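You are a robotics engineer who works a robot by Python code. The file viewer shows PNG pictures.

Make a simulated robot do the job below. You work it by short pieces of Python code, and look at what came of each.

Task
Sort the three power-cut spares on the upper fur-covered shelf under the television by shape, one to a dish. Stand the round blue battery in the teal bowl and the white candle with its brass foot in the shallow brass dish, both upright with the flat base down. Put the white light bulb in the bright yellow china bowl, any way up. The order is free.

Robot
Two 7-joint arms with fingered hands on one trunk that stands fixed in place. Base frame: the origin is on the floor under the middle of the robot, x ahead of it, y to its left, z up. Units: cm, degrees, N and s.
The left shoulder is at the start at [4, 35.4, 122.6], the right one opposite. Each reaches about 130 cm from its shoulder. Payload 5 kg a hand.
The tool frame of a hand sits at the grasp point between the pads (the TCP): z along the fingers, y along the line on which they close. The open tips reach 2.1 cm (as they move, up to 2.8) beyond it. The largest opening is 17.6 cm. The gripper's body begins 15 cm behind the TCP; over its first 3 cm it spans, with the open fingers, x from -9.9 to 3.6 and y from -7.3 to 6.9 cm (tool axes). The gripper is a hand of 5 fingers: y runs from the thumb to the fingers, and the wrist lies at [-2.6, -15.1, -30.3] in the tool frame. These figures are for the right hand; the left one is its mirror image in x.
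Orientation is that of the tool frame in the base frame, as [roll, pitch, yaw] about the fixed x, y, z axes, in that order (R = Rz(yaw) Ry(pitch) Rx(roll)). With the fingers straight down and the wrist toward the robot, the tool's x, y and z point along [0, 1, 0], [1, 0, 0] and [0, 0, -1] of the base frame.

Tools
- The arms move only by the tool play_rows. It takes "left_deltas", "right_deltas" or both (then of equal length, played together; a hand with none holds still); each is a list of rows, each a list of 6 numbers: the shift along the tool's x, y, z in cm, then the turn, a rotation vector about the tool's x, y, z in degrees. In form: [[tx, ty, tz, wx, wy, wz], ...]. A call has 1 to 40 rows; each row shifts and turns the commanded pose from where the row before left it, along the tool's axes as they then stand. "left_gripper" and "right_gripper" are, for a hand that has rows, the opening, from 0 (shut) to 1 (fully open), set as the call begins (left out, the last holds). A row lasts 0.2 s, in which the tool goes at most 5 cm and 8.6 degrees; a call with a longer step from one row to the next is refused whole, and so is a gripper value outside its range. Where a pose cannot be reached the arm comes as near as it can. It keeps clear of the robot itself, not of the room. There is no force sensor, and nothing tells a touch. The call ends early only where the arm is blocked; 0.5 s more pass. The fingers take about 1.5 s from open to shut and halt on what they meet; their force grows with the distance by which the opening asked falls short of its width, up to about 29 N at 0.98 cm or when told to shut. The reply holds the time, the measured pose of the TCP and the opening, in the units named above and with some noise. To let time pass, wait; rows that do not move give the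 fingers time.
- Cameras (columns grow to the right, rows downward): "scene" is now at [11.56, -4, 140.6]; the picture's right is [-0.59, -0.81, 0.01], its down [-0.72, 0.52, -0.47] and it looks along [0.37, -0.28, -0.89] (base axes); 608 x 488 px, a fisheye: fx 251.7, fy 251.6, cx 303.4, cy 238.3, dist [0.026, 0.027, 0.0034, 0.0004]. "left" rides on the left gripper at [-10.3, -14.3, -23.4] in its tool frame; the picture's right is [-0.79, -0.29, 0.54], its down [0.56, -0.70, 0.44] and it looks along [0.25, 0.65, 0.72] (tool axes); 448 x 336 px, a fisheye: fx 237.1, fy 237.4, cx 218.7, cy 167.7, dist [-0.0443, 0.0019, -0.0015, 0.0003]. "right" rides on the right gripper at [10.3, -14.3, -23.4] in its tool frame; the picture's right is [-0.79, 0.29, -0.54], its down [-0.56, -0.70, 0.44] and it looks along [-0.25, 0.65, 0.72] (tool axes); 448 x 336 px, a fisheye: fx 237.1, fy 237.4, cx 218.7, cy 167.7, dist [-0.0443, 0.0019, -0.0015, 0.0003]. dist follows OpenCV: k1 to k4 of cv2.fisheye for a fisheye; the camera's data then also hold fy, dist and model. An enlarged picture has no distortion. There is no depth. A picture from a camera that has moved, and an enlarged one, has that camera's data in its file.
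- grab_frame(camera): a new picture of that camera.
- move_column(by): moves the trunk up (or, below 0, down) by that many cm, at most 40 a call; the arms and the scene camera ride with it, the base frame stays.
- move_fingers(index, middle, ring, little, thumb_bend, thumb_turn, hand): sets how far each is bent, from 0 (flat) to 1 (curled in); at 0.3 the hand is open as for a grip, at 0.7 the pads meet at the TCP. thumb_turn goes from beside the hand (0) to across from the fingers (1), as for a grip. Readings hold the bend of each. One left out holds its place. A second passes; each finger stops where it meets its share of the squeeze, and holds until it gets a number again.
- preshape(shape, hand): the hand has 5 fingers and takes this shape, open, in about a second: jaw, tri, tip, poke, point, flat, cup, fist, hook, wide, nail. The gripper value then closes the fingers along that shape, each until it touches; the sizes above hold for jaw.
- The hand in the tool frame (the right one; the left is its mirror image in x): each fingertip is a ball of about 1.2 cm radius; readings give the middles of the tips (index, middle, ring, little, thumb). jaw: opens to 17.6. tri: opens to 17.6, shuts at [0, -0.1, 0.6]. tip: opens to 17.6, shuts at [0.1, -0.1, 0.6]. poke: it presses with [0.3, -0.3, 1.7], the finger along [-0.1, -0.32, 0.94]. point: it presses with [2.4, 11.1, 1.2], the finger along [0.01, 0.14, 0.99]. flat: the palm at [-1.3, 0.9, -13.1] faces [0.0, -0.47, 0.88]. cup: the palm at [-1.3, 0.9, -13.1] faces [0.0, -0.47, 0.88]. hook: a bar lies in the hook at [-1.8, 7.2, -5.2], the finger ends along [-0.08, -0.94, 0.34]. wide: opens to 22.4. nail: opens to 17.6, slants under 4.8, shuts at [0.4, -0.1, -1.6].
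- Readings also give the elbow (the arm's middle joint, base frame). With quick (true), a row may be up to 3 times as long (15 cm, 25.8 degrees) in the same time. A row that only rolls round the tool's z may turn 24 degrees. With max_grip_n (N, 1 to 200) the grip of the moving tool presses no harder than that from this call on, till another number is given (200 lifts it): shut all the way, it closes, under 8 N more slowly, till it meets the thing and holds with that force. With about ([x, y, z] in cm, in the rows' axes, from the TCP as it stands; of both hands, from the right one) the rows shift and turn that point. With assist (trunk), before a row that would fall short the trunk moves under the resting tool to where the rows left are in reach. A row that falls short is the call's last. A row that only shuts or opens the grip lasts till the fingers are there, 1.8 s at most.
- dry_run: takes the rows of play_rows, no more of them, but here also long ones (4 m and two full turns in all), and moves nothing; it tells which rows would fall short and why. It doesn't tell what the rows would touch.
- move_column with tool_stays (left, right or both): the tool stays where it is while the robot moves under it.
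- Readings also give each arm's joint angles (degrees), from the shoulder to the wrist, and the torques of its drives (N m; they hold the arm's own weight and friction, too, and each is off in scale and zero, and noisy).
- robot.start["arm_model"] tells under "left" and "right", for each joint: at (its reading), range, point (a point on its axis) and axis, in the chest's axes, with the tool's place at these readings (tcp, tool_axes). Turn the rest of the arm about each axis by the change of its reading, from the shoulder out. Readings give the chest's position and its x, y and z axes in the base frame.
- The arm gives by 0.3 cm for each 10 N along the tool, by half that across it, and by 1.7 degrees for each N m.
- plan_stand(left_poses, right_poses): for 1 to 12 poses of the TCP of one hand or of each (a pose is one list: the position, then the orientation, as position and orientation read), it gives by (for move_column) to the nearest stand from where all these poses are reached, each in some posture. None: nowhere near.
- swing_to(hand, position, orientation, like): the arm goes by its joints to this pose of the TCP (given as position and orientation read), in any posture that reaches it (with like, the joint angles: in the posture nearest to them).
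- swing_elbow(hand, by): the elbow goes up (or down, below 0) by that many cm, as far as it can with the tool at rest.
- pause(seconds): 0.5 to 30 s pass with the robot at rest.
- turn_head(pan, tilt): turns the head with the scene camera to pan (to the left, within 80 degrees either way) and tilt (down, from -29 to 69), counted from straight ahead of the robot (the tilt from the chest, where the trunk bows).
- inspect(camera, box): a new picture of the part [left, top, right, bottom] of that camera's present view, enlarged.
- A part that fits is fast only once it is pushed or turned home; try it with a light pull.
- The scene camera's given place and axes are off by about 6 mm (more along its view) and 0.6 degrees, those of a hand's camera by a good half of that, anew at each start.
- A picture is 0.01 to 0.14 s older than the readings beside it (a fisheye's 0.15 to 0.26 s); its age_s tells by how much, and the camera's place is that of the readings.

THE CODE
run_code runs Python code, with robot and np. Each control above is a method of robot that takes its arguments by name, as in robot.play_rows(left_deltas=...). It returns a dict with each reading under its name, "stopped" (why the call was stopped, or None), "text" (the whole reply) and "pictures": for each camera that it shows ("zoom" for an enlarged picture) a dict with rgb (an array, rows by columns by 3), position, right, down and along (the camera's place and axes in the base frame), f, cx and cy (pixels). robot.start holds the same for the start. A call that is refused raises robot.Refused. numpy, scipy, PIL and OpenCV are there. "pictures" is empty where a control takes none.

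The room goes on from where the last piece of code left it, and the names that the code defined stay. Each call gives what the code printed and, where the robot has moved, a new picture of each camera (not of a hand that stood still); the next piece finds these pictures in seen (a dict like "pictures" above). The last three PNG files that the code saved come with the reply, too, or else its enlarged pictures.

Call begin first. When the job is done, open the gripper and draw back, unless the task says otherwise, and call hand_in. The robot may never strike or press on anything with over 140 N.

Request:
begin()

```text
The code runs in /workdir/runs/start0.
time_s: 0.0
left_position: [66.12, 3.42, 71.7]
left_orientation: [-179.9, 0.2, 90.0]
left_grip_width: 17.56
left_shape: jaw
left_bend: [0.3, 0.3, 0.3, 0.3, 0.3, 0.97]
left_fingertips: [[-1.07, 9.98, 0.65], [1.91, 10.0, 0.71], [4.76, 10.09, 0.04], [7.5, 9.84, -3.12], [0.02, -10.12, 0.4]]
left_joint angles: [24.9, 2.2, -40.6, 115.0, -9.6, -100.2, 38.0]
left_joint torques: [43.96, -16.97, 3.86, 28.81, -3.68, 4.54, -0.18]
left_elbow: [23.9, 34.99, 76.67]
right_position: [43.9, -49.52, 70.4]
right_orientation: [-179.9, 0.1, 89.9]
right_grip_width: 17.56
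right_shape: jaw
right_bend: [0.3, 0.3, 0.3, 0.3, 0.3, 0.97]
right_fingertips: [[1.15, 10.02, 0.59], [-1.94, 9.96, 0.69], [-4.83, 10.06, 0.01], [-7.55, 9.72, -3.2], [-0.03, -10.15, 0.37]]
right_joint angles: [-28.4, 35.9, 17.8, 144.8, 29.3, -74.8, 20.4]
right_joint torques: [11.39, 20.59, 16.66, 26.1, -1.63, 5.44, -0.38]
right_elbow: [-14.79, -65.44, 87.31]
trunk travel left (down, up): [-38.5, 41.6]
chest position: [3.7, -0.08, 123.14]
chest axes: [[0.9957, -0.0004, -0.0922], [0.0004, 1.0, 0.0], [0.0922, -0.0001, 0.9957]]
head pan, tilt: [-36.2, 61.6]
at 0 s; pictures: scene, right, left
```

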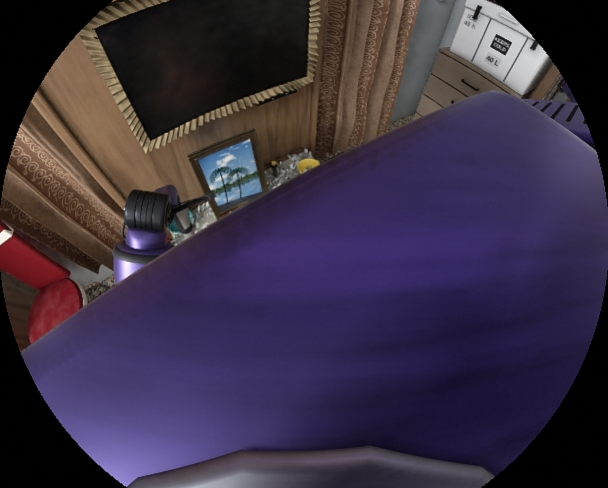

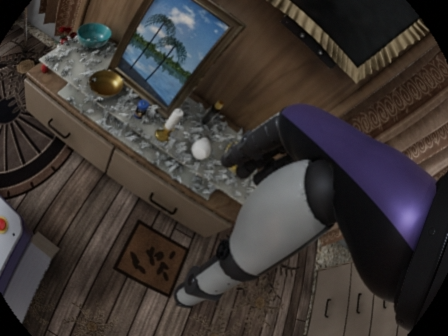

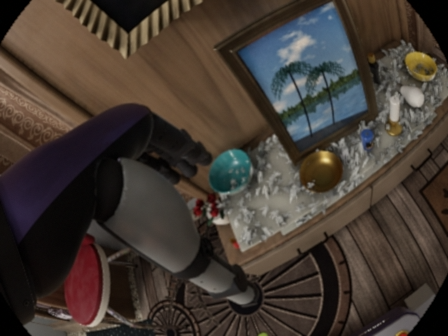

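```python
import numpy as np, cv2, json
from PIL import Image
print({k:(v if k not in('pictures','text') else None) for k,v in robot.start.items()})
for k,p in robot.start['pictures'].items():
    print(k,{a:b for a,b in p.items() if a!='rgb'})
r=robot.inspect(camera='right',box=[30,10,270,200])
r2=robot.inspect(camera='left',box=[190,20,448,260])
print(r.keys())
for q in (r,r2):
  for k,p in q['pictures'].items():
    print(k,p['rgb'].shape,{a:b for a,b in p.items() if a!='rgb'})
```

```text
{'stopped': None, 'text': None, 'time_s': 0.0, 'left_position': [66.12, 3.42, 71.7], 'left_orientation': [-179.9, 0.2, 90.0], 'left_grip_width': 17.56, 'left_shape': 'jaw', 'left_bend': [0.3, 0.3, 0.3, 0.3, 0.3, 0.97], 'left_fingertips': [[-1.07, 9.98, 0.65], [1.91, 10.0, 0.71], [4.76, 10.09, 0.04], [7.5, 9.84, -3.12], [0.02, -10.12, 0.4]], 'left_joint angles': [24.9, 2.2, -40.6, 115.0, -9.6, -100.2, 38.0], 'left_joint torques': [43.96, -16.97, 3.86, 28.81, -3.68, 4.54, -0.18], 'left_elbow': [23.9, 34.99, 76.67], 'right_position': [43.9, -49.52, 70.4], 'right_orientation': [-179.9, 0.1, 89.9], 'right_grip_width': 17.56, 'right_shape': 'jaw', 'right_bend': [0.3, 0.3, 0.3, 0.3, 0.3, 0.97], 'right_fingertips': [[1.15, 10.02, 0.59], [-1.94, 9.96, 0.69], [-4.83, 10.06, 0.01], [-7.55, 9.72, -3.2], [-0.03, -10.15, 0.37]], 'right_joint angles': [-28.4, 35.9, 17.8, 144.8, 29.3, -74.8, 20.4], 'right_joint torques': [11.39, 20.59, 16.66, 26.1, -1.63, 5.44, -0.38], 'right_elbow': [-14.79, -65.44, 87.31], 'trunk travel left (down, up)': [-38.5, 41.6], 'chest position': [3.7, -0.08, 123.14], 'chest axes': [[0.9957, -0.0004, -0.0922], [0.0004, 1.0, 0.0], [0.0922, -0.0001, 0.9957]], 'head pan, tilt': [-36.2, 61.6], 'pictures': None, 'arm_model': {'left': {'at': [24.89, 2.24, -40.58, 115.04, -9.61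, -100.16, 37.99], 'range': [[-66.0, 170.0], [-23.0, 147.0], [-147.0, 147.0], [2.0, 144.0], [-164.0, 164.0], [-115.0, 115.0], [-172.0, 172.0]], 'point': [[0.33, 26.84, -0.56], [0.33, 35.42, -0.56], [6.82, 36.0, -14.05], [24.51, 34.98, -44.39], [33.62, 25.17, -37.19], [47.62, 6.2, -16.55], [51.37, 6.2, -20.57]], 'axis': [[0.0, -1.0, 0.0], [0.9011, 0.0, 0.4336], [-0.4333, -0.0391, 0.9004], [-0.5732, -0.759, -0.3088], [-0.4467, 0.6054, -0.6588], [-0.4506, -0.7883, -0.419], [-0.682, 0.0011, 0.7313]], 'slides': [False, False, False, False, False, False, False], 'tcp': [65.77, 3.54, -45.07], 'tool_axes': [[0.0004, 1.0, -0.0011], [0.9945, -0.0003, 0.1045], [0.1045, -0.0012, -0.9945]]}, 'right': {'at': [-28.39, 35.89, 17.78, 144.85, 29.28, -74.8, 20.41], 'range': [[-66.0, 170.0], [-23.0, 147.0], [-147.0, 147.0], [2.0, 144.0], [-164.0, 164.0], [-115.0, 115.0], [-172.0, 172.0]], 'point': [[0.33, -26.83, -0.56], [0.33, -35.41, -0.56], [-5.29, -44.19, -11.31], [-14.99, -65.58, -37.44], [-0.61, -62.6, -33.55], [25.72, -52.04, -20.24], [29.48, -52.06, -24.27]], 'axis': [[0.0, -1.0, 0.0], [-0.8863, 0.0, 0.463], [-0.3751, -0.5862, -0.7181], [-0.0123, -0.7715, 0.6362], [0.8404, 0.3368, 0.4246], [0.2543, -0.9369, 0.2399], [0.6822, -0.002, -0.7311]], 'slides': [False, False, False, False, False, False, False], 'tcp': [43.89, -49.49, -48.77], 'tool_axes': [[0.0007, 1.0, -0.0021], [0.9945, -0.0005, 0.1048], [0.1048, -0.0022, -0.9945]]}}}
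scene {'position': array([ 11.56,  -4.  , 140.6 ]), 'right': array([-0.5914, -0.8064,  0.0082]), 'down': array([-0.7161,  0.5204, -0.4651]), 'along': array([ 0.3708, -0.2809, -0.8852]), 'f': 251.7, 'cx': 303.4, 'cy': 238.3, 'fy': 251.6, 'dist': array([0.026 , 0.027 , 0.0034, 0.0004]), 'model': 'fisheye', 'age_s': 0.195}
right {'position': array([ 29.7 , -39.09,  93.68]), 'right': array([ 0.2873, -0.7903,  0.5412]), 'down': array([-0.7029, -0.5578, -0.4413]), 'along': array([ 0.6507, -0.2537, -0.7157]), 'f': 237.1, 'cx': 218.7, 'cy': 167.7, 'fy': 237.4, 'dist': array([-0.0443,  0.0019, -0.0015,  0.0003]), 'model': 'fisheye', 'age_s': 0.202}
left {'position': array([51.83, -6.77, 95.33]), 'right': array([-0.2887, -0.7925, -0.5372]), 'down': array([-0.7032,  0.5564, -0.4427]), 'along': array([ 0.6497,  0.25  , -0.7179]), 'f': 237.1, 'cx': 218.7, 'cy': 167.7, 'fy': 237.4, 'dist': array([-0.0443,  0.0019, -0.0015,  0.0003]), 'model': 'fisheye', 'age_s': 0.171}
dict_keys(['stopped', 'text', '1.08 times; it has an f, cx and cy of its own', 'pictures'])
zoom (448, 448, 3) {'position': array([ 29.7 , -39.09,  93.68]), 'right': array([ 0.2873, -0.7903,  0.5412]), 'down': array([-0.7029, -0.5578, -0.4413]), 'along': array([ 0.6507, -0.2537, -0.7157]), 'f': 255.5, 'cx': 379.2, 'cy': 358.5, 'age_s': 0.202}
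zoom (448, 448, 3) {'position': array([51.83, -6.77, 95.33]), 'right': array([-0.2887, -0.7925, -0.5372]), 'down': array([-0.7032,  0.5564, -0.4427]), 'along': array([ 0.6497,  0.25  , -0.7179]), 'f': 155.7, 'cx': 114.0, 'cy': 333.6, 'age_s': 0.171}
at 0 s; pictures: 002_zoom.png, 003_zoom.png
```

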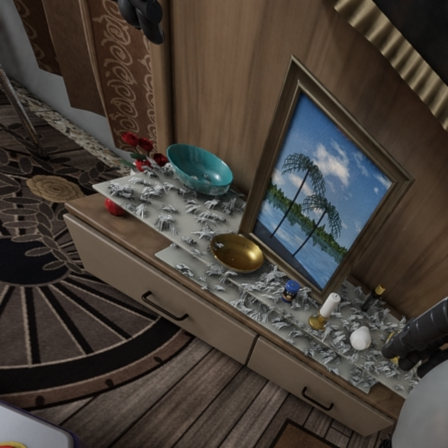

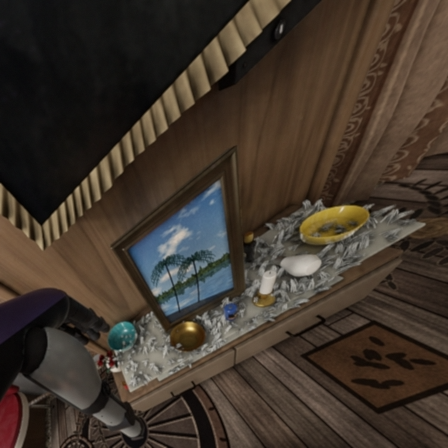

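```python
from scipy.spatial.transform import Rotation as Rot
def ray(p,u,v):
    x=(u-p['cx'])/p['f']; y=(v-p['cy'])/p.get('fy',p['f'])
    if p.get('model')=='fisheye':
        td=np.hypot(x,y); k=p['dist']; t=td
        for _ in range(20):
            g=t*(1+k[0]*t**2+k[1]*t**4+k[2]*t**6+k[3]*t**8)-td
            dg=1+3*k[0]*t**2+5*k[1]*t**4+7*k[2]*t**6+9*k[3]*t**8
            t-=g/dg
        d=np.array([np.sin(t)*x/td,np.sin(t)*y/td,np.cos(t)])
    else: d=np.array([x,y,1.]); d/=np.linalg.norm(d)
    w=d[0]*p['right']+d[1]*p['down']+d[2]*p['along']
    return np.array(p['position']),w/np.linalg.norm(w)
def proj(p,X):
    d=np.array(X,float)-p['position']; c=np.array([d@p['right'],d@p['down'],d@p['along']])
    if p.get('model')=='fisheye':
        r=np.hypot(c[0],c[1]); t=np.arctan2(r,c[2]); k=p['dist']
        td=t*(1+k[0]*t**2+k[1]*t**4+k[2]*t**6+k[3]*t**8)
        return np.array([p['cx']+p['f']*td*c[0]/r,p['cy']+p['fy']*td*c[1]/r])
    return np.array([p['cx']+p['f']*c[0]/c[2],p['cy']+p['f']*c[1]/c[2]])
def tri(*obs):
    A=np.zeros((3,3));b=np.zeros(3);rs=[]
    for p,u,v in obs:
        o,d=ray(p,u,v);M=np.eye(3)-np.outer(d,d);A+=M;b+=M@o;rs.append((o,M))
    X=np.linalg.solve(A,b)
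    return X.round(2),[round(float(np.linalg.norm(M@(X-o))),2) for o,M in rs]
def onz(p,u,v,z):
    o,d=ray(p,u,v);return (o+d*(z-o[2])/d[2]).round(2)
R0=robot.start['pictures']['right'];L0=robot.start['pictures']['left']
for n,a,b in [('teal',(94,35),(231,171)),('brass',(107,83),(321,171)),('batt',(143,106),(367,135)),('candle top',(179,112),(396,97)),('candle foot',(162,135),(394,129)),('bulb',(201,149),(412,96))]:
    print(n,tri((R0,*a),(L0,*b)))
r=robot.turn_head(pan=-15,tilt=35)
print(r['text'])
```

```text
teal (array([96.48,  8.94, 41.19]), [0.31, 0.31])
brass (array([ 80.16, -12.91,  40.49]), [0.1, 0.1])
batt (array([ 78.87, -28.1 ,  43.09]), [0.43, 0.43])
candle top (array([ 77.52, -38.22,  50.86]), [0.59, 0.59])
candle foot (array([ 77.44, -37.8 ,  38.78]), [0.25, 0.25])
bulb (array([ 80.48, -50.35,  40.69]), [0.39, 0.39])
time_s: 1.3
left_position: [66.13, 3.47, 71.74]
left_orientation: [-179.8, 0.2, 90.0]
left_grip_width: 17.56
left_shape: jaw
left_bend: [0.3, 0.3, 0.3, 0.3, 0.3, 0.97]
left_fingertips: [[-1.07, 9.98, 0.65], [1.91, 10.0, 0.71], [4.76, 10.09, 0.04], [7.5, 9.84, -3.12], [0.02, -10.12, 0.4]]
left_joint angles: [24.9, 2.3, -40.5, 115.1, -9.5, -100.2, 37.9]
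left_joint torques: [45.03, -16.67, 3.93, 29.79, -3.82, 4.4, -0.22]
left_elbow: [24.25, 35.29, 76.59]
right_position: [43.89, -49.44, 70.61]
right_orientation: [-179.9, 0.2, 89.9]
right_grip_width: 17.56
right_shape: jaw
right_bend: [0.3, 0.3, 0.3, 0.3, 0.3, 0.97]
right_fingertips: [[1.15, 10.02, 0.59], [-1.94, 9.96, 0.69], [-4.83, 10.06, 0.01], [-7.55, 9.72, -3.2], [-0.03, -10.15, 0.37]]
right_joint angles: [-28.4, 36.0, 17.9, 144.9, 29.4, -75.0, 20.5]
right_joint torques: [10.33, 20.94, 16.7, 25.82, -1.78, 5.57, -0.43]
right_elbow: [-14.54, -65.61, 87.26]
trunk travel left (down, up): [-38.5, 41.6]
chest position: [3.71, -0.08, 123.13]
chest axes: [[0.9957, -0.0004, -0.0923], [0.0004, 1.0, 0.0001], [0.0923, -0.0001, 0.9957]]
head pan, tilt: [-15.1, 35.1]
at 1 s; pictures: scene
```

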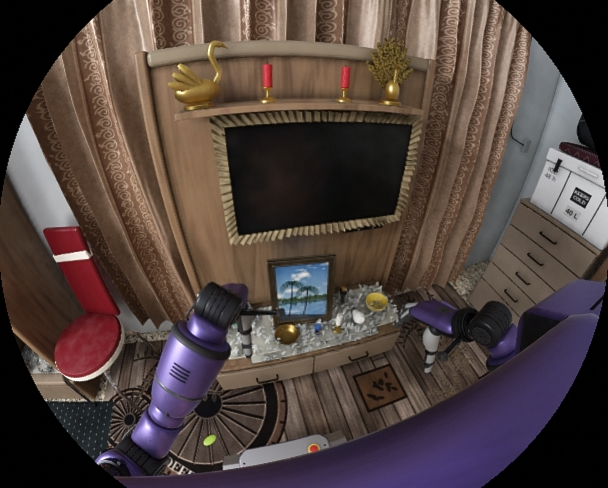

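```python
def zoom(cam,box,name=None):
    p=robot.inspect(camera=cam,box=[int(b) for b in box])['pictures']['zoom']
    if name: Image.fromarray(p['rgb']).save(name)
    return p
S1=zoom('scene',[220,240,410,400])
S2=zoom('scene',[300,275,400,350])
S3=zoom('scene',[240,290,330,370])
print(S1['rgb'].shape)
```

```text
(608, 608, 3)
at 1 s; pictures: 006_zoom.png, 007_zoom.png, 008_zoom.png
```

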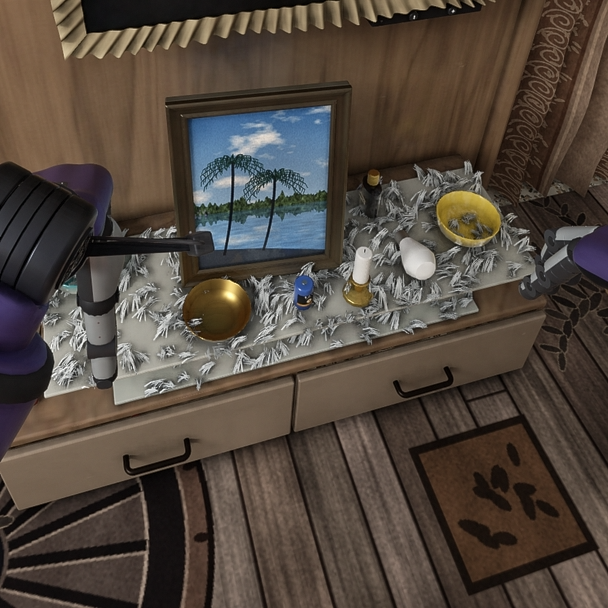

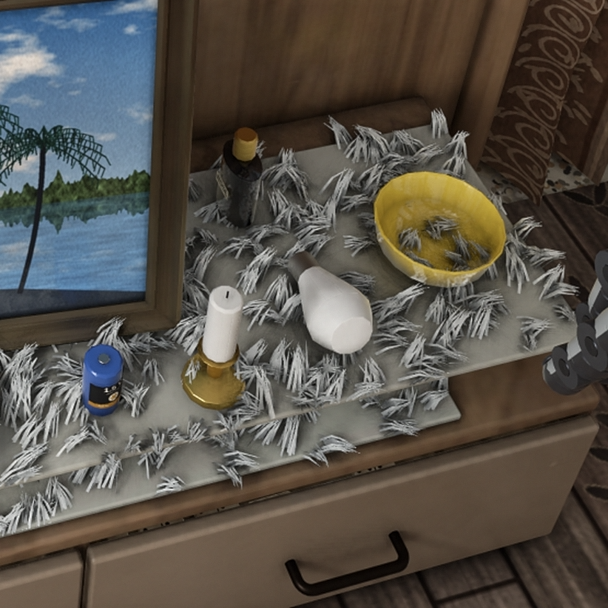

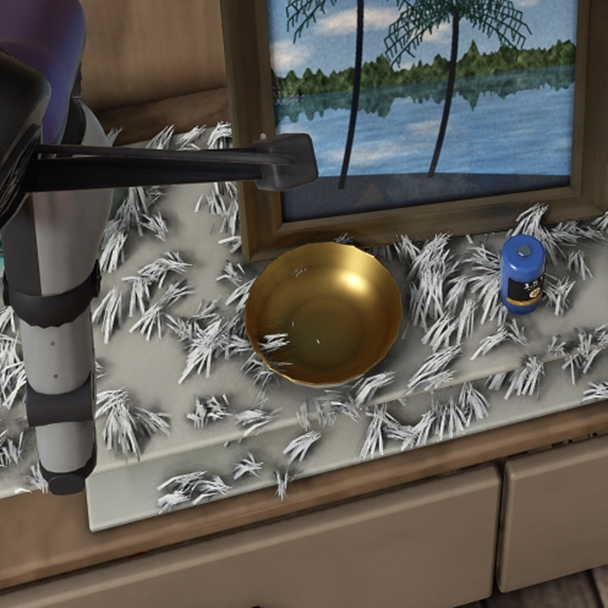

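```python
Ra=zoom('right',[125,80,230,175])
Rb=zoom('right',[35,10,140,110])
La=zoom('left',[345,40,448,160])
```

```text
at 1 s; pictures: 009_zoom.png, 010_zoom.png, 011_zoom.png
```

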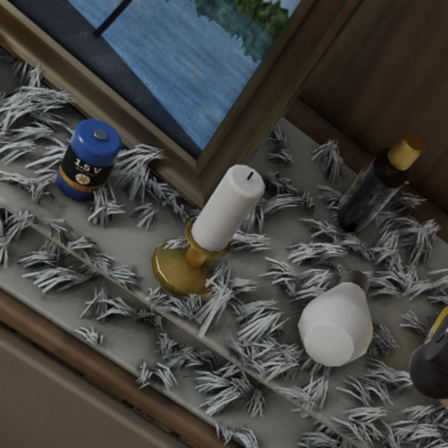

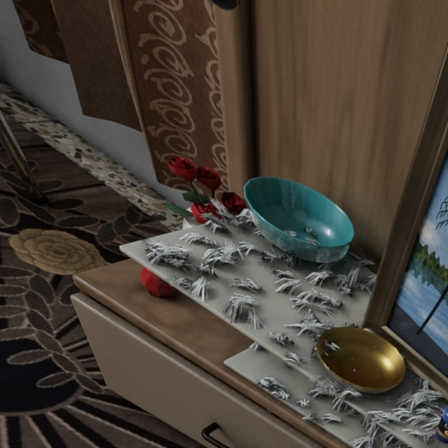

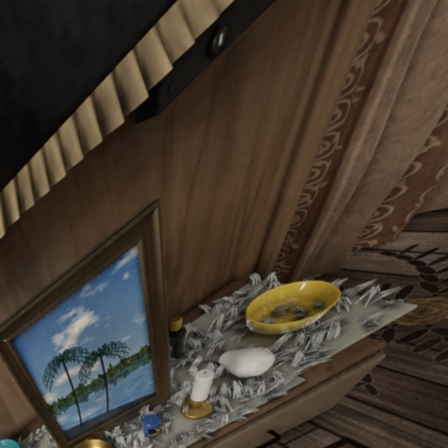

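```python
S0=r['pictures']['scene']
Rz=None
print('batt top',tri((Ra,100,133),(S2,104,359),(La,150,418)))
print('candle top',tri((Ra,248,179),(S2,227,298),(La,205,372)))
print('candle foot',tri((Ra,184,268),(S2,212,382),(La,196,409)))
print('bottle top',tri((Ra,408,143),(S2,245,135),(La,176,320)))
print('bottle bot',tri((Ra,352,218),(S2,240,217)))
print('bulb end',tri((Ra,330,346),(S2,351,335)))
print('bulb screw',tri((Ra,354,277),(S2,300,260)))
print('frame TR',tri((S1,352,82),(La,160,199),(R0,245,27)))
print('frame TL',tri((S1,165,97),(L0,216,45)))
print('frame BL',tri((S1,182,288),(L0,297,164),(R0,110,66)))
print('frame BR',tri((S1,343,266),(L0,378,113),(R0,167,114)))
print('frame inner BR',tri((S2,145,302),(Ra,197,160)))
print('frame inner BL',tri((S3,283,222),(L0,302,151)))
print('TV BL',tri((S1,65,58),(L0,127,55)))
print('TV BR',tri((S0,400,221),(R0,356,82)))
print('yellow',tri((S2,440,224),(La,294,305)))
print('brass',tri((S3,324,313),(Rb,362,358),(L0,321,171)))
print('teal',tri((Rb,298,213),(L0,231,171)))
print('shelf FL',tri((Rb,120,246),(L0,243,251)))
print('shelf FR',tri((La,417,306),(S1,541,272)))
```

```text
Traceback (most recent call last):
  File "code5", line 2, in <module>
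    S0=r['pictures']['scene']
       ~~~~~~~~~~~~~^^^^^^^^^
KeyError: 'scene'
at 1 s; pictures: none, as the robot has not moved
```

```python
S0=robot.grab_frame(camera='scene')['pictures']['scene']
print('batt top',tri((Ra,100,133),(S2,104,359),(La,150,418)))
print('candle top',tri((Ra,248,179),(S2,227,298),(La,205,372)))
print('candle foot',tri((Ra,184,268),(S2,212,382),(La,196,409)))
print('bottle top',tri((Ra,408,143),(S2,245,135),(La,176,320)))
print('bottle bot',tri((Ra,352,218),(S2,240,217)))
print('bulb end',tri((Ra,330,346),(S2,351,335)))
print('bulb screw',tri((Ra,354,277),(S2,300,260)))
print('frame TR',tri((S1,352,82),(La,160,199),(R0,245,27)))
print('frame TL',tri((S1,165,97),(L0,216,45)))
print('frame BL',tri((S1,182,288),(L0,297,164),(R0,110,66)))
print('frame BR',tri((S1,343,266),(L0,378,113),(R0,167,114)))
print('frame inner BR',tri((S2,145,302),(Ra,197,160)))
print('frame inner BL',tri((S3,283,222),(L0,302,151)))
print('TV BL',tri((S1,65,58),(L0,127,55)))
print('TV BR',tri((S0,400,221),(R0,356,82)))
print('yellow',tri((S2,440,224),(La,294,305)))
print('brass',tri((S3,324,313),(Rb,362,358),(L0,321,171)))
print('teal',tri((Rb,298,213),(L0,231,171)))
print('shelf FL',tri((Rb,120,246),(L0,243,251)))
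print('shelf FR',tri((La,417,306),(S1,541,272)))
```

```text
batt top (array([ 79.4 , -27.75,  43.81]), [0.13, 0.36, 0.39])
candle top (array([ 78.4 , -37.97,  49.79]), [0.25, 0.57, 0.51])
candle foot (array([ 78.26, -37.73,  38.21]), [0.23, 0.6, 0.45])
bottle top (array([ 95.57, -46.85,  48.55]), [0.32, 0.54, 0.49])
bottle bot (array([ 95.63, -47.27,  37.22]), [0.5, 0.5])
bulb end (array([ 79.36, -50.82,  38.85]), [0.26, 0.26])
bulb screw (array([ 88.36, -50.06,  38.33]), [0.23, 0.23])
frame TR (array([ 90.28, -37.71,  76.7 ]), [0.4, 0.49, 0.59])
frame TL (array([94.46, -8.83, 76.97]), [0.39, 0.39])
frame BL (array([86.25, -8.1 , 40.72]), [1.04, 0.65, 0.66])
frame BR (array([ 81.65, -35.29,  43.11]), [0.46, 0.66, 0.21])
frame inner BR (array([ 86.22, -33.69,  40.5 ]), [0.21, 0.21])
frame inner BL (array([75.92, -9.72, 59.08]), [0.55, 0.55])
TV BL (array([94.99,  4.56, 86.85]), [0.3, 0.3])
TV BR (array([ 94.75, -70.57,  86.02]), [0.22, 0.22])
yellow (array([ 83.17, -60.19,  45.97]), [0.1, 0.1])
brass (array([ 80.01, -12.51,  40.75]), [0.34, 0.2, 0.43])
teal (array([94.08,  8.12, 44.05]), [0.33, 0.33])
shelf FL (array([73.5 , 15.68, 38.41]), [0.05, 0.05])
shelf FR (array([ 72.51, -69.64,  40.93]), [0.22, 0.22])
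at 1 s; pictures: none, as the robot has not moved
```

```python
def Rm(o): return Rot.from_euler('xyz',o,degrees=True).as_matrix()
def eul(R): return Rot.from_matrix(R).as_euler('xyz',degrees=True)
def Rtool(yaw,pitch=0,side=0):
    # yaw: heading of tool y from base +x (left positive); pitch: about tool x (z leans toward +y_tool); side: z leans toward +x_tool
    R=np.array([[0,1,0],[1,0,0],[0,0,-1.]]).T
    R=Rot.from_euler('z',yaw,degrees=True).as_matrix()@R
    return R@Rot.from_euler('y',side,degrees=True).as_matrix()@Rot.from_euler('x',-pitch,degrees=True).as_matrix()
def pose(p,R): return [float(x) for x in p]+[float(x) for x in eul(R)]
for name,p in [('bulb',(82,-50.5,41)),('candle',(78.4,-38,47)),('brass',(80,-12.6,48)),('batt',(79.4,-27.8,42)),('teal',(95,8.5,43))]:
    for yaw in (0,-30,-60,-90):
        q=robot.plan_stand(right_poses=[pose(p,Rtool(yaw))])
        print(name,yaw,{k:v for k,v in q.items() if k not in('text','pictures','stopped')})
r=robot.preshape(shape='tri',hand='right');print(r['right_fingertips'],r['right_bend'],r['right_grip_width'])
for g in (0.5,0.35,0.2):
    r=robot.play_rows(right_deltas=[[0]*6]*2,right_gripper=g);print(g,r['right_fingertips'],r['right_bend'],r['right_grip_width'])
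```

```text
bulb 0 {'by': -10.0}
bulb -30 {'by': -10.0}
bulb -60 {'by': -20.0}
bulb -90 {'by': -20.0}
candle 0 {'by': 0.0}
candle -30 {'by': 0.0}
candle -60 {'by': -10.0}
candle -90 {'by': -20.0}
brass 0 {'by': -10.0}
brass -30 {'by': -10.0}
brass -60 {'by': None}
brass -90 {'by': -30.0}
batt 0 {'by': -10.0}
batt -30 {'by': -10.0}
batt -60 {'by': -20.0}
batt -90 {'by': -30.0}
teal 0 {'by': -30.0}
teal -30 {'by': -30.0}
teal -60 {'by': None}
teal -90 {'by': None}
[[1.56, 9.86, 0.54], [-1.52, 9.97, 0.75], [-4.39, -1.15, -9.26], [-6.43, -1.55, -10.07], [-0.03, -10.15, 0.37]] [0.31, 0.3, 0.94, 0.93, 0.31, 0.97] 17.42
0.5 [[1.49, 5.58, 0.65], [-1.6, 5.56, 0.66], [-4.34, -1.17, -9.71], [-6.39, -1.42, -10.81], [0.11, -5.82, 0.47]] [0.5, 0.5, 0.95, 0.96, 0.5, 1.0] 8.67
0.35 [[1.51, 4.27, 0.74], [-1.53, 4.33, 0.74], [-4.35, -1.21, -9.65], [-6.39, -1.42, -10.81], [-0.03, -4.37, 0.44]] [0.56, 0.56, 0.95, 0.96, 0.56, 1.0] 5.99
0.2 [[1.51, 2.93, 0.61], [-1.45, 3.11, 0.66], [-4.35, -1.21, -9.65], [-6.39, -1.42, -10.81], [0.05, -3.19, 0.57]] [0.62, 0.62, 0.95, 0.96, 0.62, 1.0] 3.49
at 8 s; pictures: scene, right
```

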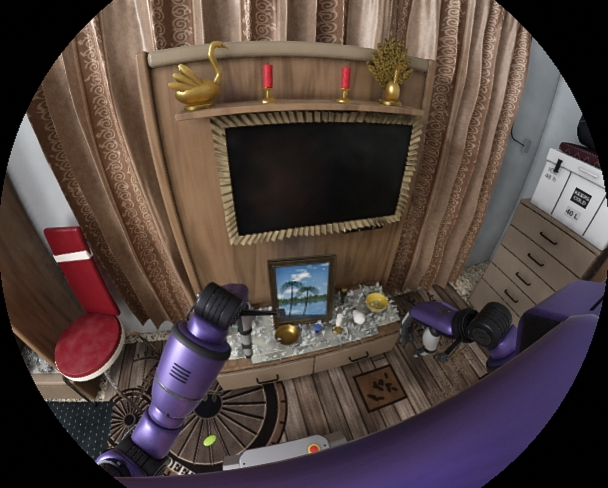

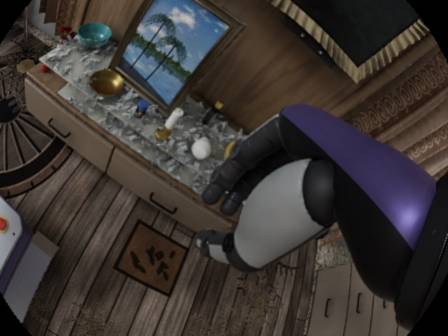

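```python
Z=zoom('scene',[390,280,520,380],'hand.png')
st={}
def upd(r):
    global st
    if 'right_position' in r: st=r
    if r.get('stopped'): print('STOPPED:',r['stopped'])
    return r
upd(r)
def cur(h): return np.array(st[h+'_position']),Rm(st[h+'_orientation'])
cmd={'left':cur('left'),'right':cur('right')}
def mkrows(p0,R0_,p1,R1,step=3.0,ang=6.0,ease=True):
    rv=Rot.from_matrix(R0_.T@R1).as_rotvec()
    n=int(max(1,np.ceil(max(np.linalg.norm(p1-p0)/step,np.degrees(np.linalg.norm(rv))/ang))))
    if ease and n>=2:
        w=np.array([0.3,0.65]+[1.0]*(n-1)+[0.65,0.3])
    else: w=np.ones(n)
    s=np.concatenate([[0],np.cumsum(w)/w.sum()])
    rows=[]
    for a,b in zip(s[:-1],s[1:]):
        Ra_=R0_@Rot.from_rotvec(rv*a).as_matrix()
        rows.append([float(x) for x in np.concatenate([Ra_.T@((p1-p0)*(b-a)),np.degrees(rv*(b-a))])])
    return rows
def show(h):
    print('t',st['time_s'],h,st[h+'_position'],st[h+'_orientation'],'w',st[h+'_grip_width'],'q',st[h+'_joint angles'],'elbow',st[h+'_elbow'])
def move(h,p=None,R=None,step=3.0,ang=6.0,dry=False,**kw):
    p0,R0_=cmd[h]
    p1=p0.copy() if p is None else np.array(p,float); R1=R0_ if R is None else R
    rows=mkrows(p0,R0_,p1,R1,step,ang)
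    if dry:
        q=robot.dry_run(**{h+'_deltas':rows});print(q['text']);return q
    for i in range(0,len(rows),40):
        q=upd(robot.play_rows(**{h+'_deltas':rows[i:i+40]},**kw))
        if q.get('stopped'):
            cmd[h]=cur(h);show(h);return q
    cmd[h]=(p1,R1);show(h)
    e=np.linalg.norm(cur(h)[0]-p1)
    if e>0.5: print('position error',e, q['text'][:300])
    return q
move('left',[52,42,80],Rtool(0),dry=True)
```

```text
left hand would fall short: row 15, 17 (row 15: joint 4 at its end (1 is at the shoulder); short by 1.0 cm and 0.0 degrees; the last pose is in reach with the trunk moved by 5.0 cm; with assist the robot looks for a place from which the rows are in reach)
left fingertips at the last pose, as now bent (base frame): [[62.0, 40.9, 79.4], [62.0, 43.9, 79.3], [62.1, 46.8, 80.0], [61.8, 49.5, 83.2], [41.9, 42.0, 79.5]]
at 8 s; pictures: scene, hand.png
```

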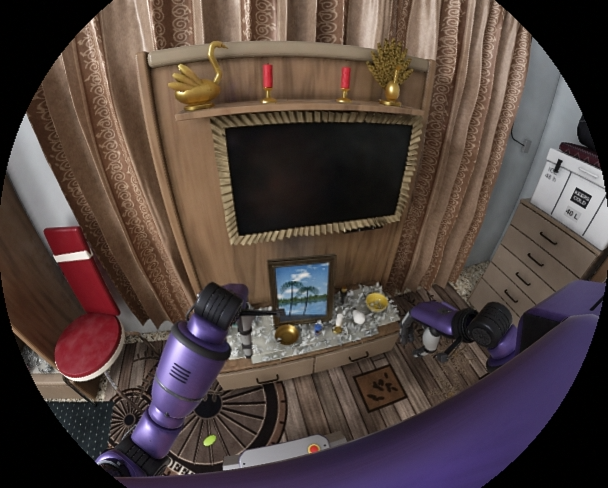

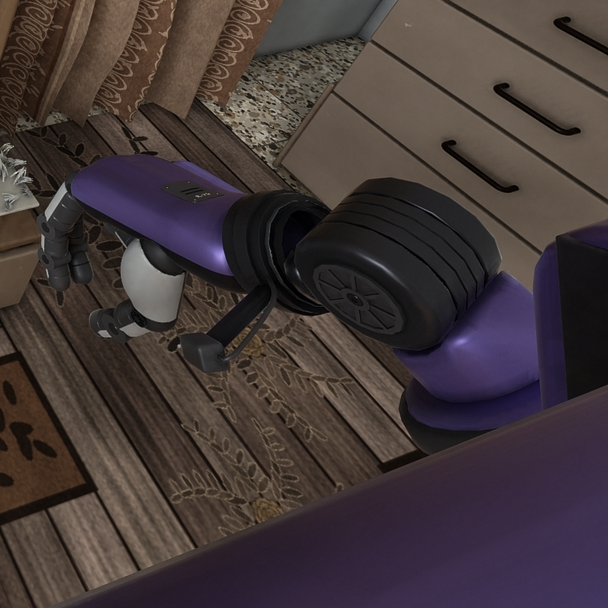

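```python
print('drawer corner floor',onz(Z,275,165,0))
print('chair seat',tri((S0,88,345),(L0,88,283)))
print('cabinet top front L',tri((Rb,73,280),(L0,229,275)))
print('wall panel bottom',tri((S2,430,97),(La,262,275)))
robot.turn_head(pan=-75,tilt=40);A=robot.grab_frame(camera='scene')['pictures']['scene'];Image.fromarray(A['rgb']).save('a.png')
robot.turn_head(pan=70,tilt=40);B=robot.grab_frame(camera='scene')['pictures']['scene'];Image.fromarray(B['rgb']).save('b.png')
upd(robot.turn_head(pan=-15,tilt=35));
```

```text
drawer corner floor [  89.08 -161.15    0.  ]
chair seat (array([88.69, 94.82, 41.28]), [0.15, 0.15])
cabinet top front L (array([74.97, 29.45, 22.09]), [1.27, 1.27])
wall panel bottom (array([ 96.09, -66.69,  45.88]), [1.32, 1.32])
at 14 s; pictures: scene, a.png, b.png
```

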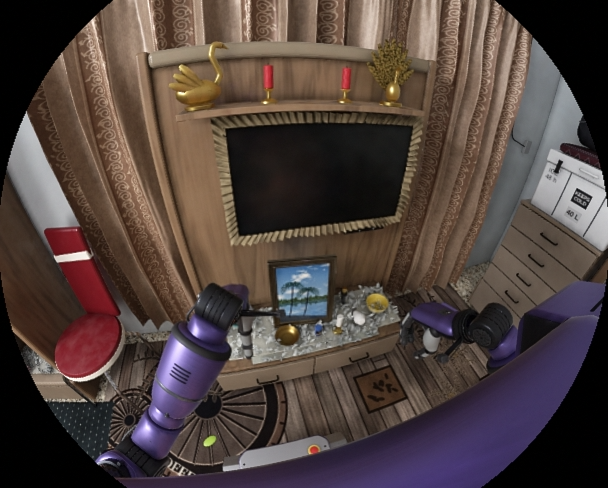

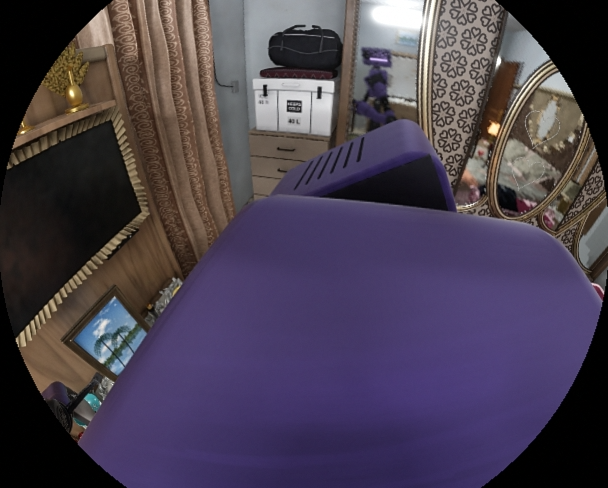

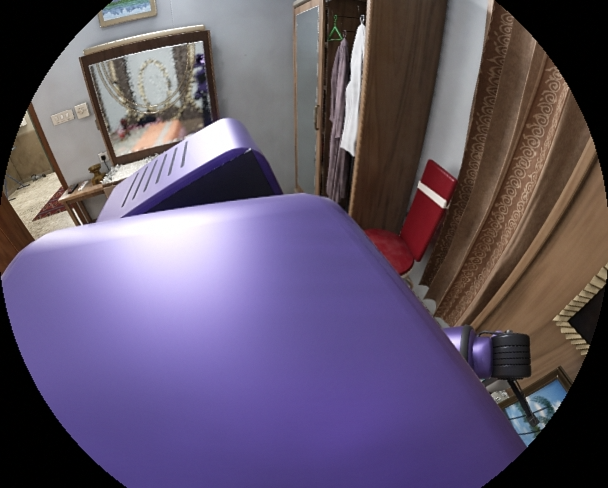

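```python
move('left',[57,40,80],Rtool(0));
move('right',[56,-52,78],Rtool(0));
r=upd(robot.move_column(by=-20));print(r['text'])
cmd={'left':cur('left'),'right':cur('right')}
```

```text
t 18.0 left [57.05, 40.02, 80.0] [-179.9, 0.2, 89.9] w 17.56 q [10.1, 43.9, -9.3, 140.9, 29.8, -94.8, 37.8] elbow [11.12, 69.76, 86.73]
t 20.0 right [56.03, -52.06, 77.82] [-179.6, 0.0, 90.1] w 3.55 q [-5.0, 44.6, 12.0, 136.0, 38.5, -85.5, 23.7] elbow [1.69, -71.0, 87.77]
time_s: 22.9
left_position: [56.79, 39.96, 59.28]
left_orientation: [-179.4, 0.0, 90.0]
left_grip_width: 17.56
left_shape: jaw
left_bend: [0.3, 0.3, 0.3, 0.3, 0.3, 0.97]
left_fingertips: [[-1.07, 9.98, 0.65], [1.91, 10.0, 0.71], [4.76, 10.09, 0.04], [7.5, 9.84, -3.12], [0.02, -10.12, 0.4]]
left_joint angles: [14.2, 44.5, -6.6, 145.3, 29.3, -95.4, 38.7]
left_joint torques: [28.16, 23.19, 16.88, 20.39, -3.96, 4.44, -0.11]
left_elbow: [12.09, 70.05, 66.53]
right_position: [55.94, -52.04, 58.1]
right_orientation: [-179.8, 0.1, 90.1]
right_grip_width: 3.55
right_shape: tri
right_bend: [0.62, 0.62, 0.95, 0.96, 0.62, 1.0]
right_fingertips: [[1.51, 2.93, 0.61], [-1.45, 3.11, 0.66], [-4.35, -1.21, -9.65], [-6.31, -1.43, -10.83], [0.05, -3.19, 0.57]]
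right_joint angles: [-4.0, 48.8, 16.1, 140.4, 40.1, -81.9, 27.8]
right_joint torques: [21.72, 28.17, 22.51, 18.83, -2.27, 5.04, -0.39]
right_elbow: [1.35, -73.61, 70.9]
trunk travel left (down, up): [-18.5, 61.6]
chest position: [7.57, -0.07, 103.4]
chest axes: [[0.9675, 0.0, -0.2529], [0.0, 1.0, 0.0001], [0.2529, -0.0001, 0.9675]]
head pan, tilt: [-15.0, 35.0]
at 23 s; pictures: scene, right, left
```

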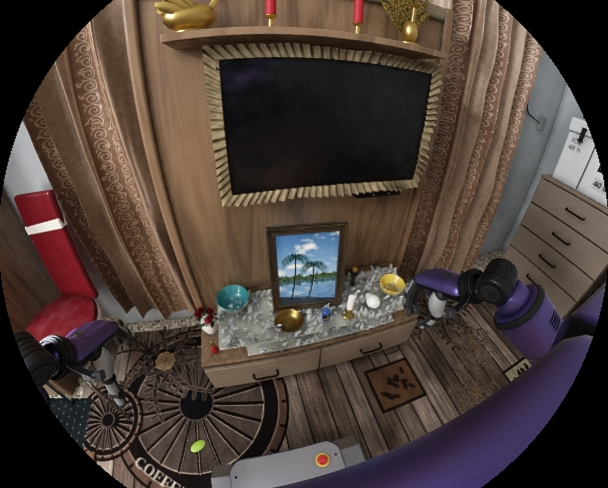

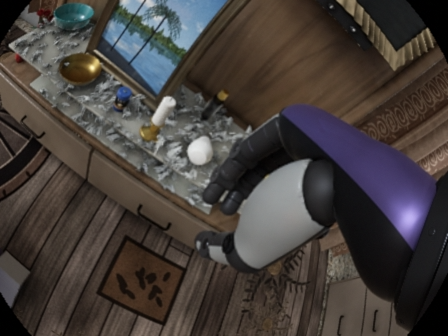

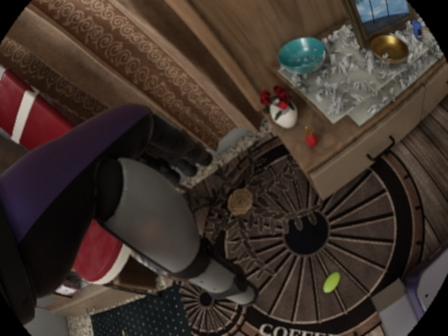

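```python
def save2(ps,name,scale=1.0):
    ims=[Image.fromarray(p['rgb']).resize((700,700),Image.LANCZOS) for p in ps]
    W=Image.new('RGB',(700*len(ims),700))
    for i,m in enumerate(ims): W.paste(m,(700*i,0))
    W.save(name)
Rc=zoom('right',[105,70,225,180]);Rd=zoom('right',[35,0,135,100]);Lc=zoom('left',[265,10,425,110])
Sa=zoom('scene',[312,255,412,335]);Sb=zoom('scene',[205,275,315,345])
def up(p,name,s=2):
    Image.fromarray(p['rgb']).resize((p['rgb'].shape[1]*s,p['rgb'].shape[0]*s),Image.LANCZOS).save(name)
up(Rc,'a.png');up(Rd,'b.png');up(Lc,'c.png')
Image.fromarray(Sa['rgb']).save('/workdir/runs/start0/Sa.jpg',quality=95);Image.fromarray(Sb['rgb']).save('/workdir/runs/start0/Sb.jpg',quality=95)
```

```text
at 23 s; pictures: a.png, b.png, c.png
```

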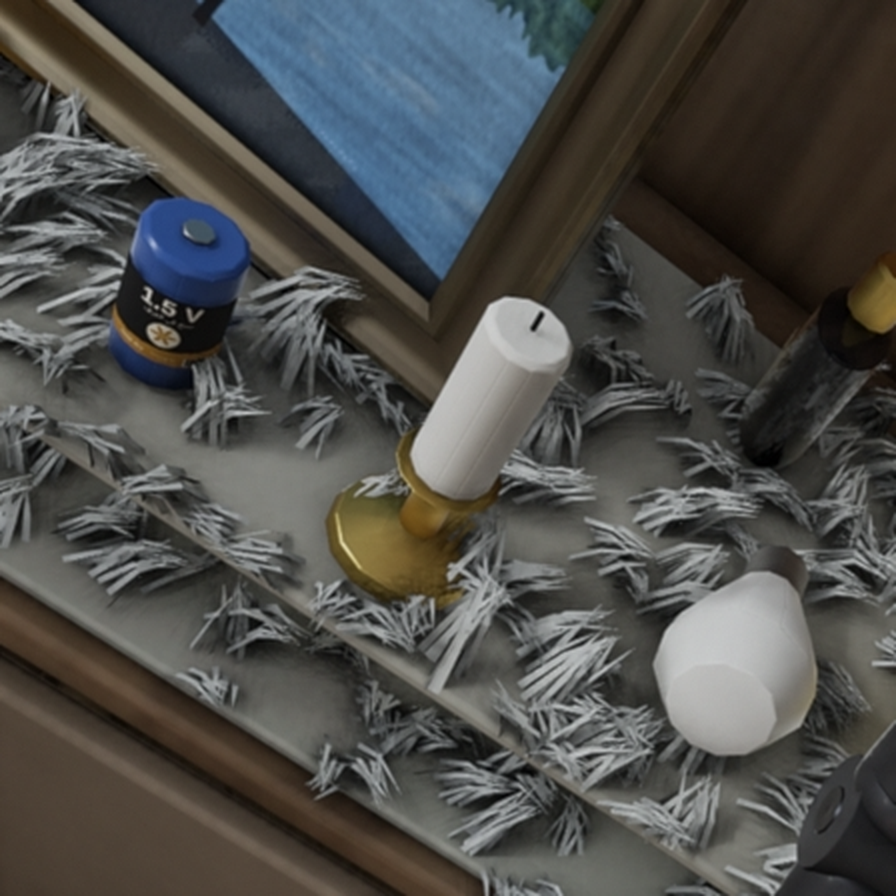

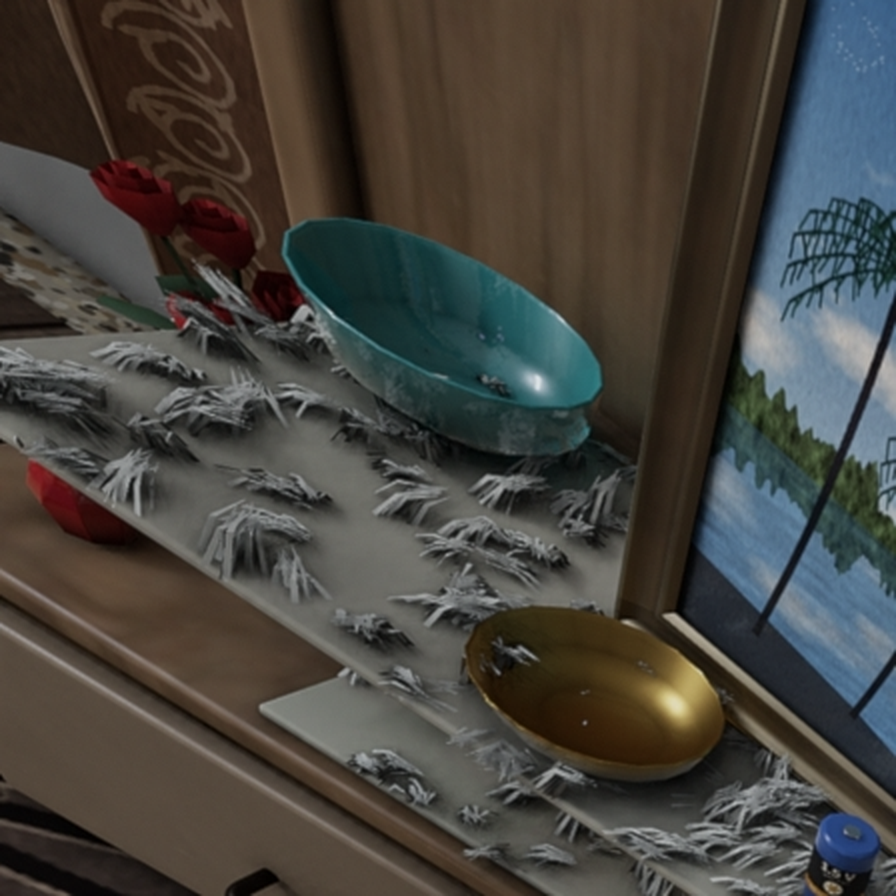

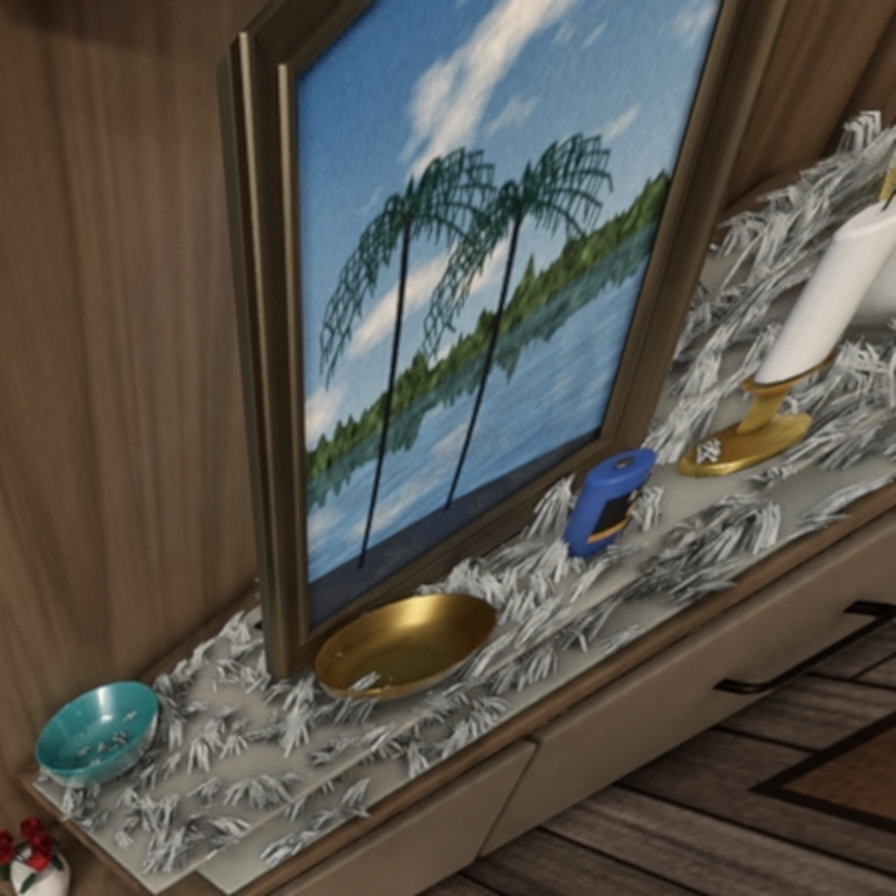

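View /workdir/runs/start0/Sa.jpg

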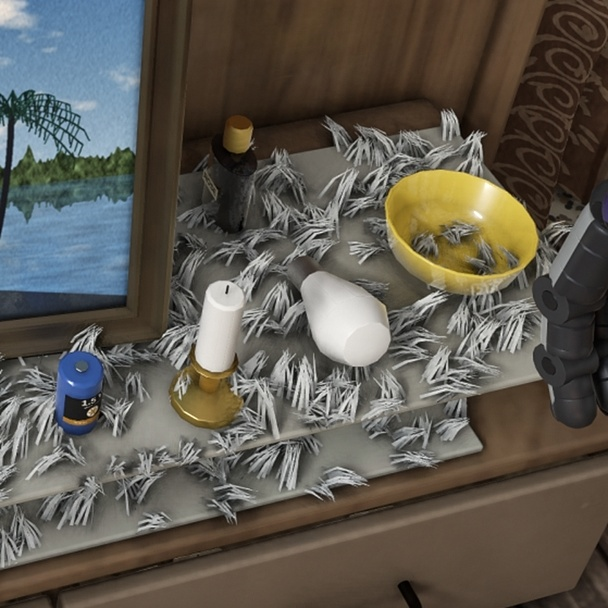

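View /workdir/runs/start0/Sb.jpg

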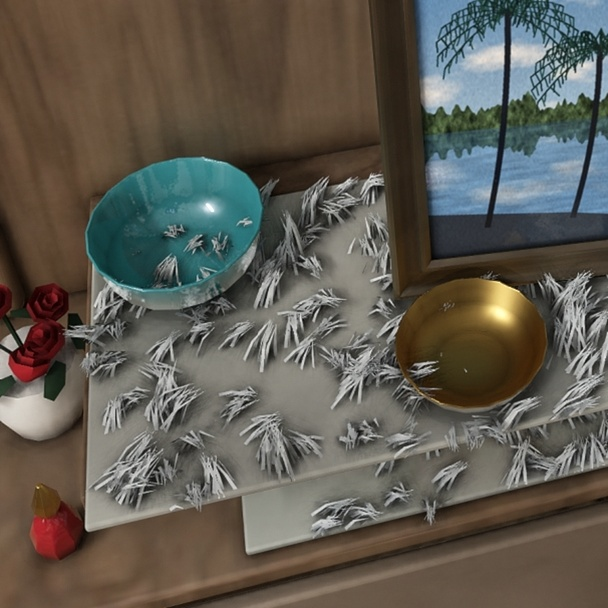

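```python
from scipy.optimize import least_squares
h=lambda L:[((a+.5)/2-.5,(b+.5)/2-.5) for a,b in L]
def H(p,c,a,b): return (p,c,(a+.5)/2-.5,(b+.5)/2-.5)
pts={
'batt':[(Ra,'r',100,133),(S2,'s',104,359),(S3,'s',524,252),H(Rc,'r',199,231),H(Lc,'l',624,462),(Sa,'s',82,367),H(Rd,'r',852,831)],
'candle':[(Ra,'r',248,179),(S2,'s',227,298),H(Rc,'r',533,329),(Sa,'s',226,294),H(Lc,'l',884,210)],
'fBRin':[(S2,'s',145,302),(Ra,'r',197,160),H(Rc,'r',430,303),(Sa,'s',127,306),H(Lc,'l',600,437)],
'fBLin':[(S3,'s',283,222),(Sb,'s',431,259),H(Rd,'r',676,612),H(Lc,'l',309,628)],
'palm1':[(S3,'s',343,188),(Sb,'s',489,227),H(Rd,'r',757,634),H(Lc,'l',361,568)],
'palm2':[(S3,'s',430,177),(Sb,'s',574,217),H(Rd,'r',853,716),H(Lc,'l',448,508)],
'shelfFL':[(Rb,'r',120,246),(Sb,'s',86,528),H(Lc,'l',158,892)],
'lowFL':[(Rb,'r',223,361),(Sb,'s',246,552),H(Lc,'l',227,893),H(Rd,'r',260,707),(S3,'s',90,528)],
'bulbend':[(Ra,'r',330,346),(S2,'s',351,335),H(Rc,'r',719,709),(Sa,'s',367,343)],
'fTL':[(S1,'s',165,97),(L0,'l',216,45),H(Lc,'l',240,34)],
'fTR':[(S1,'s',352,82),(La,'l',160,199),(R0,'r',245,27)],
'fBL':[(Sb,'s',398,296),H(Lc,'l',282,680),(S3,'s',243,262)],
'fBR':[(Sa,'s',165,338),(S2,'s',181,326)],
}
circ={
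'teal':[(Sb,'s',[(86,236),(100,198),(130,174),(170,159),(200,157),(235,166),(256,187),(263,212),(259,236),(200,284),(165,291),(130,289),(100,270)]),
 (Rd,'r',h([(284,240),(300,222),(340,218),(400,228),(470,259),(540,301),(585,345),(601,385),(585,405),(540,409),(480,395),(400,360),(330,308),(290,265)])),
 (Lc,'l',h([(37,750),(50,718),(80,694),(120,682),(148,685),(159,705),(150,735),(115,764),(75,776),(45,768)]))],
'brass':[(Sb,'s',[(396,345),(405,312),(435,287),(475,279),(515,287),(541,312),(548,345),(538,378),(505,403),(465,408),(425,397),(403,372)]),
 (Rd,'r',h([(467,650),(480,622),(520,606),(580,608),(640,627),(700,668),(723,715),(705,750),(660,766),(600,762),(540,737),(485,695)])),
 (Lc,'l',h([(316,668),(335,636),(380,607),(440,594),(480,598),(496,615),(480,645),(430,676),(380,690),(335,688)]))],
'yellow':[(Sa,'s',[(386,205),(398,181),(430,170),(470,174),(510,194),(534,222),(537,248),(522,269),(490,276),(450,271),(410,251),(390,225)]),
 (S2,'s',[(375,205),(390,180),(425,172),(465,182),(495,207),(505,237),(495,262),(465,273),(425,268),(390,244)]),
 (La,'l',[(246,317),(256,299),(285,286),(320,280),(341,287),(338,301),(315,316),(280,324),(255,324)])],
}
c0={'teal':[95,8,43,7.5],'brass':[80,-12.6,40.7,6],'yellow':[87,-62,43,7]}
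cal={c:np.zeros(6) for c in 'slr'}
def corr(p,c,cl=None):
    d=(cl or cal)[c];A=np.array([p['right'],p['down'],p['along']]).T
    A2=A@Rot.from_rotvec(np.radians(d[3:])).as_matrix()
    q=dict(p);q['position']=p['position']+A@d[:3];q['right'],q['down'],q['along']=A2.T;return q
def ba(verbose=True):
    global cal,P,C
    pn=list(pts);cn=list(circ)
    x0=np.concatenate([np.zeros(18)]+[tri(*[(p,u,v) for p,c,u,v in pts[n]])[0] for n in pn]+[c0[n] for n in cn])
    def f(x,det=False):
        cl={c:x[6*i:6*i+6] for i,c in enumerate('slr')};res=[];dd={}
        for c,s in zip('slr',(1,.55,.55)):
            res+=list(cl[c][:3]/(np.array([.4,.4,.6])*s))+list(cl[c][3:]/(.45*s))
        k=18
        for n in pn:
            X=x[k:k+3];k+=3;e=[]
            for p,c,u,v in pts[n]:
                q=corr(p,c,cl);o,d=ray(q,u,v);w=(X-o)-d*((X-o)@d);res+=list(w/0.15);e.append(round(float(np.linalg.norm(w)),2))
            dd[n]=(X.round(2),e)
        for n in cn:
            X=x[k:k+4];k+=4;e=[]
            for p,c,L in circ[n]:
                q=corr(p,c,cl);w=[]
                for u,v in L:
                    o,d=ray(q,u,v);Y=o+d*(X[2]-o[2])/d[2];w.append(np.linalg.norm(Y[:2]-X[:2])-X[3])
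                res+=list(np.array(w)/0.35);e.append(round(float(np.std(w)),2))
            dd[n]=(X.round(2),e)
        return (cl,dd) if det else np.array(res)
    s=least_squares(f,x0,loss='soft_l1');cal,dd=f(s.x,True)
    P={n:dd[n][0] for n in dd}
    if verbose:
        for c in cal: print(c,cal[c].round(2))
        for n in dd: print(n,*dd[n])
ba()
```

```text
s [-0.27  0.23 -0.12 -0.27  0.55 -0.56]
l [ 0.05  0.05  0.15 -0.46  0.76  0.28]
r [ 0.2  -0.04 -0.12 -0.4  -0.23 -0.04]
batt [ 77.63 -28.13  44.52] [0.26, 0.03, 0.09, 0.06, 0.02, 0.04, 0.06]
candle [ 76.99 -38.17  50.13] [0.2, 0.1, 0.06, 0.1, 0.05]
fBRin [ 83.61 -34.07  42.31] [0.15, 0.24, 0.12, 0.01, 0.03]
fBLin [ 86.09 -11.51  42.34] [0.04, 0.01, 0.11, 0.19]
palm1 [ 86.28 -16.3   44.55] [0.04, 0.04, 0.07, 0.05]
palm2 [ 85.49 -23.11  44.66] [0.1, 0.06, 0.06, 0.03]
shelfFL [72.64 15.29 38.42] [0.29, 0.05, 0.16]
lowFL [75.33  5.92 25.46] [0.2, 0.09, 0.1, 0.22, 0.06]
bulbend [ 76.25 -50.34  41.78] [0.19, 0.1, 0.2, 0.08]
fTL [92.92 -9.37 76.76] [0.4, 0.03, 0.28]
fTR [ 89.54 -38.    76.54] [0.25, 0.08, 0.55]
fBL [85.44 -8.34 39.43] [0.26, 0.07, 0.17]
fBR [ 83.46 -37.67  37.64] [0.02, 0.02]
teal [93.82  7.92 43.66  6.98] [0.12, 0.15, 0.34]
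brass [ 78.44 -13.12  41.6    5.72] [0.11, 0.07, 0.1]
yellow [ 84.17 -62.77  43.62   5.89] [0.07, 0.05, 0.26]
at 23 s; pictures: none, as the robot has not moved
```

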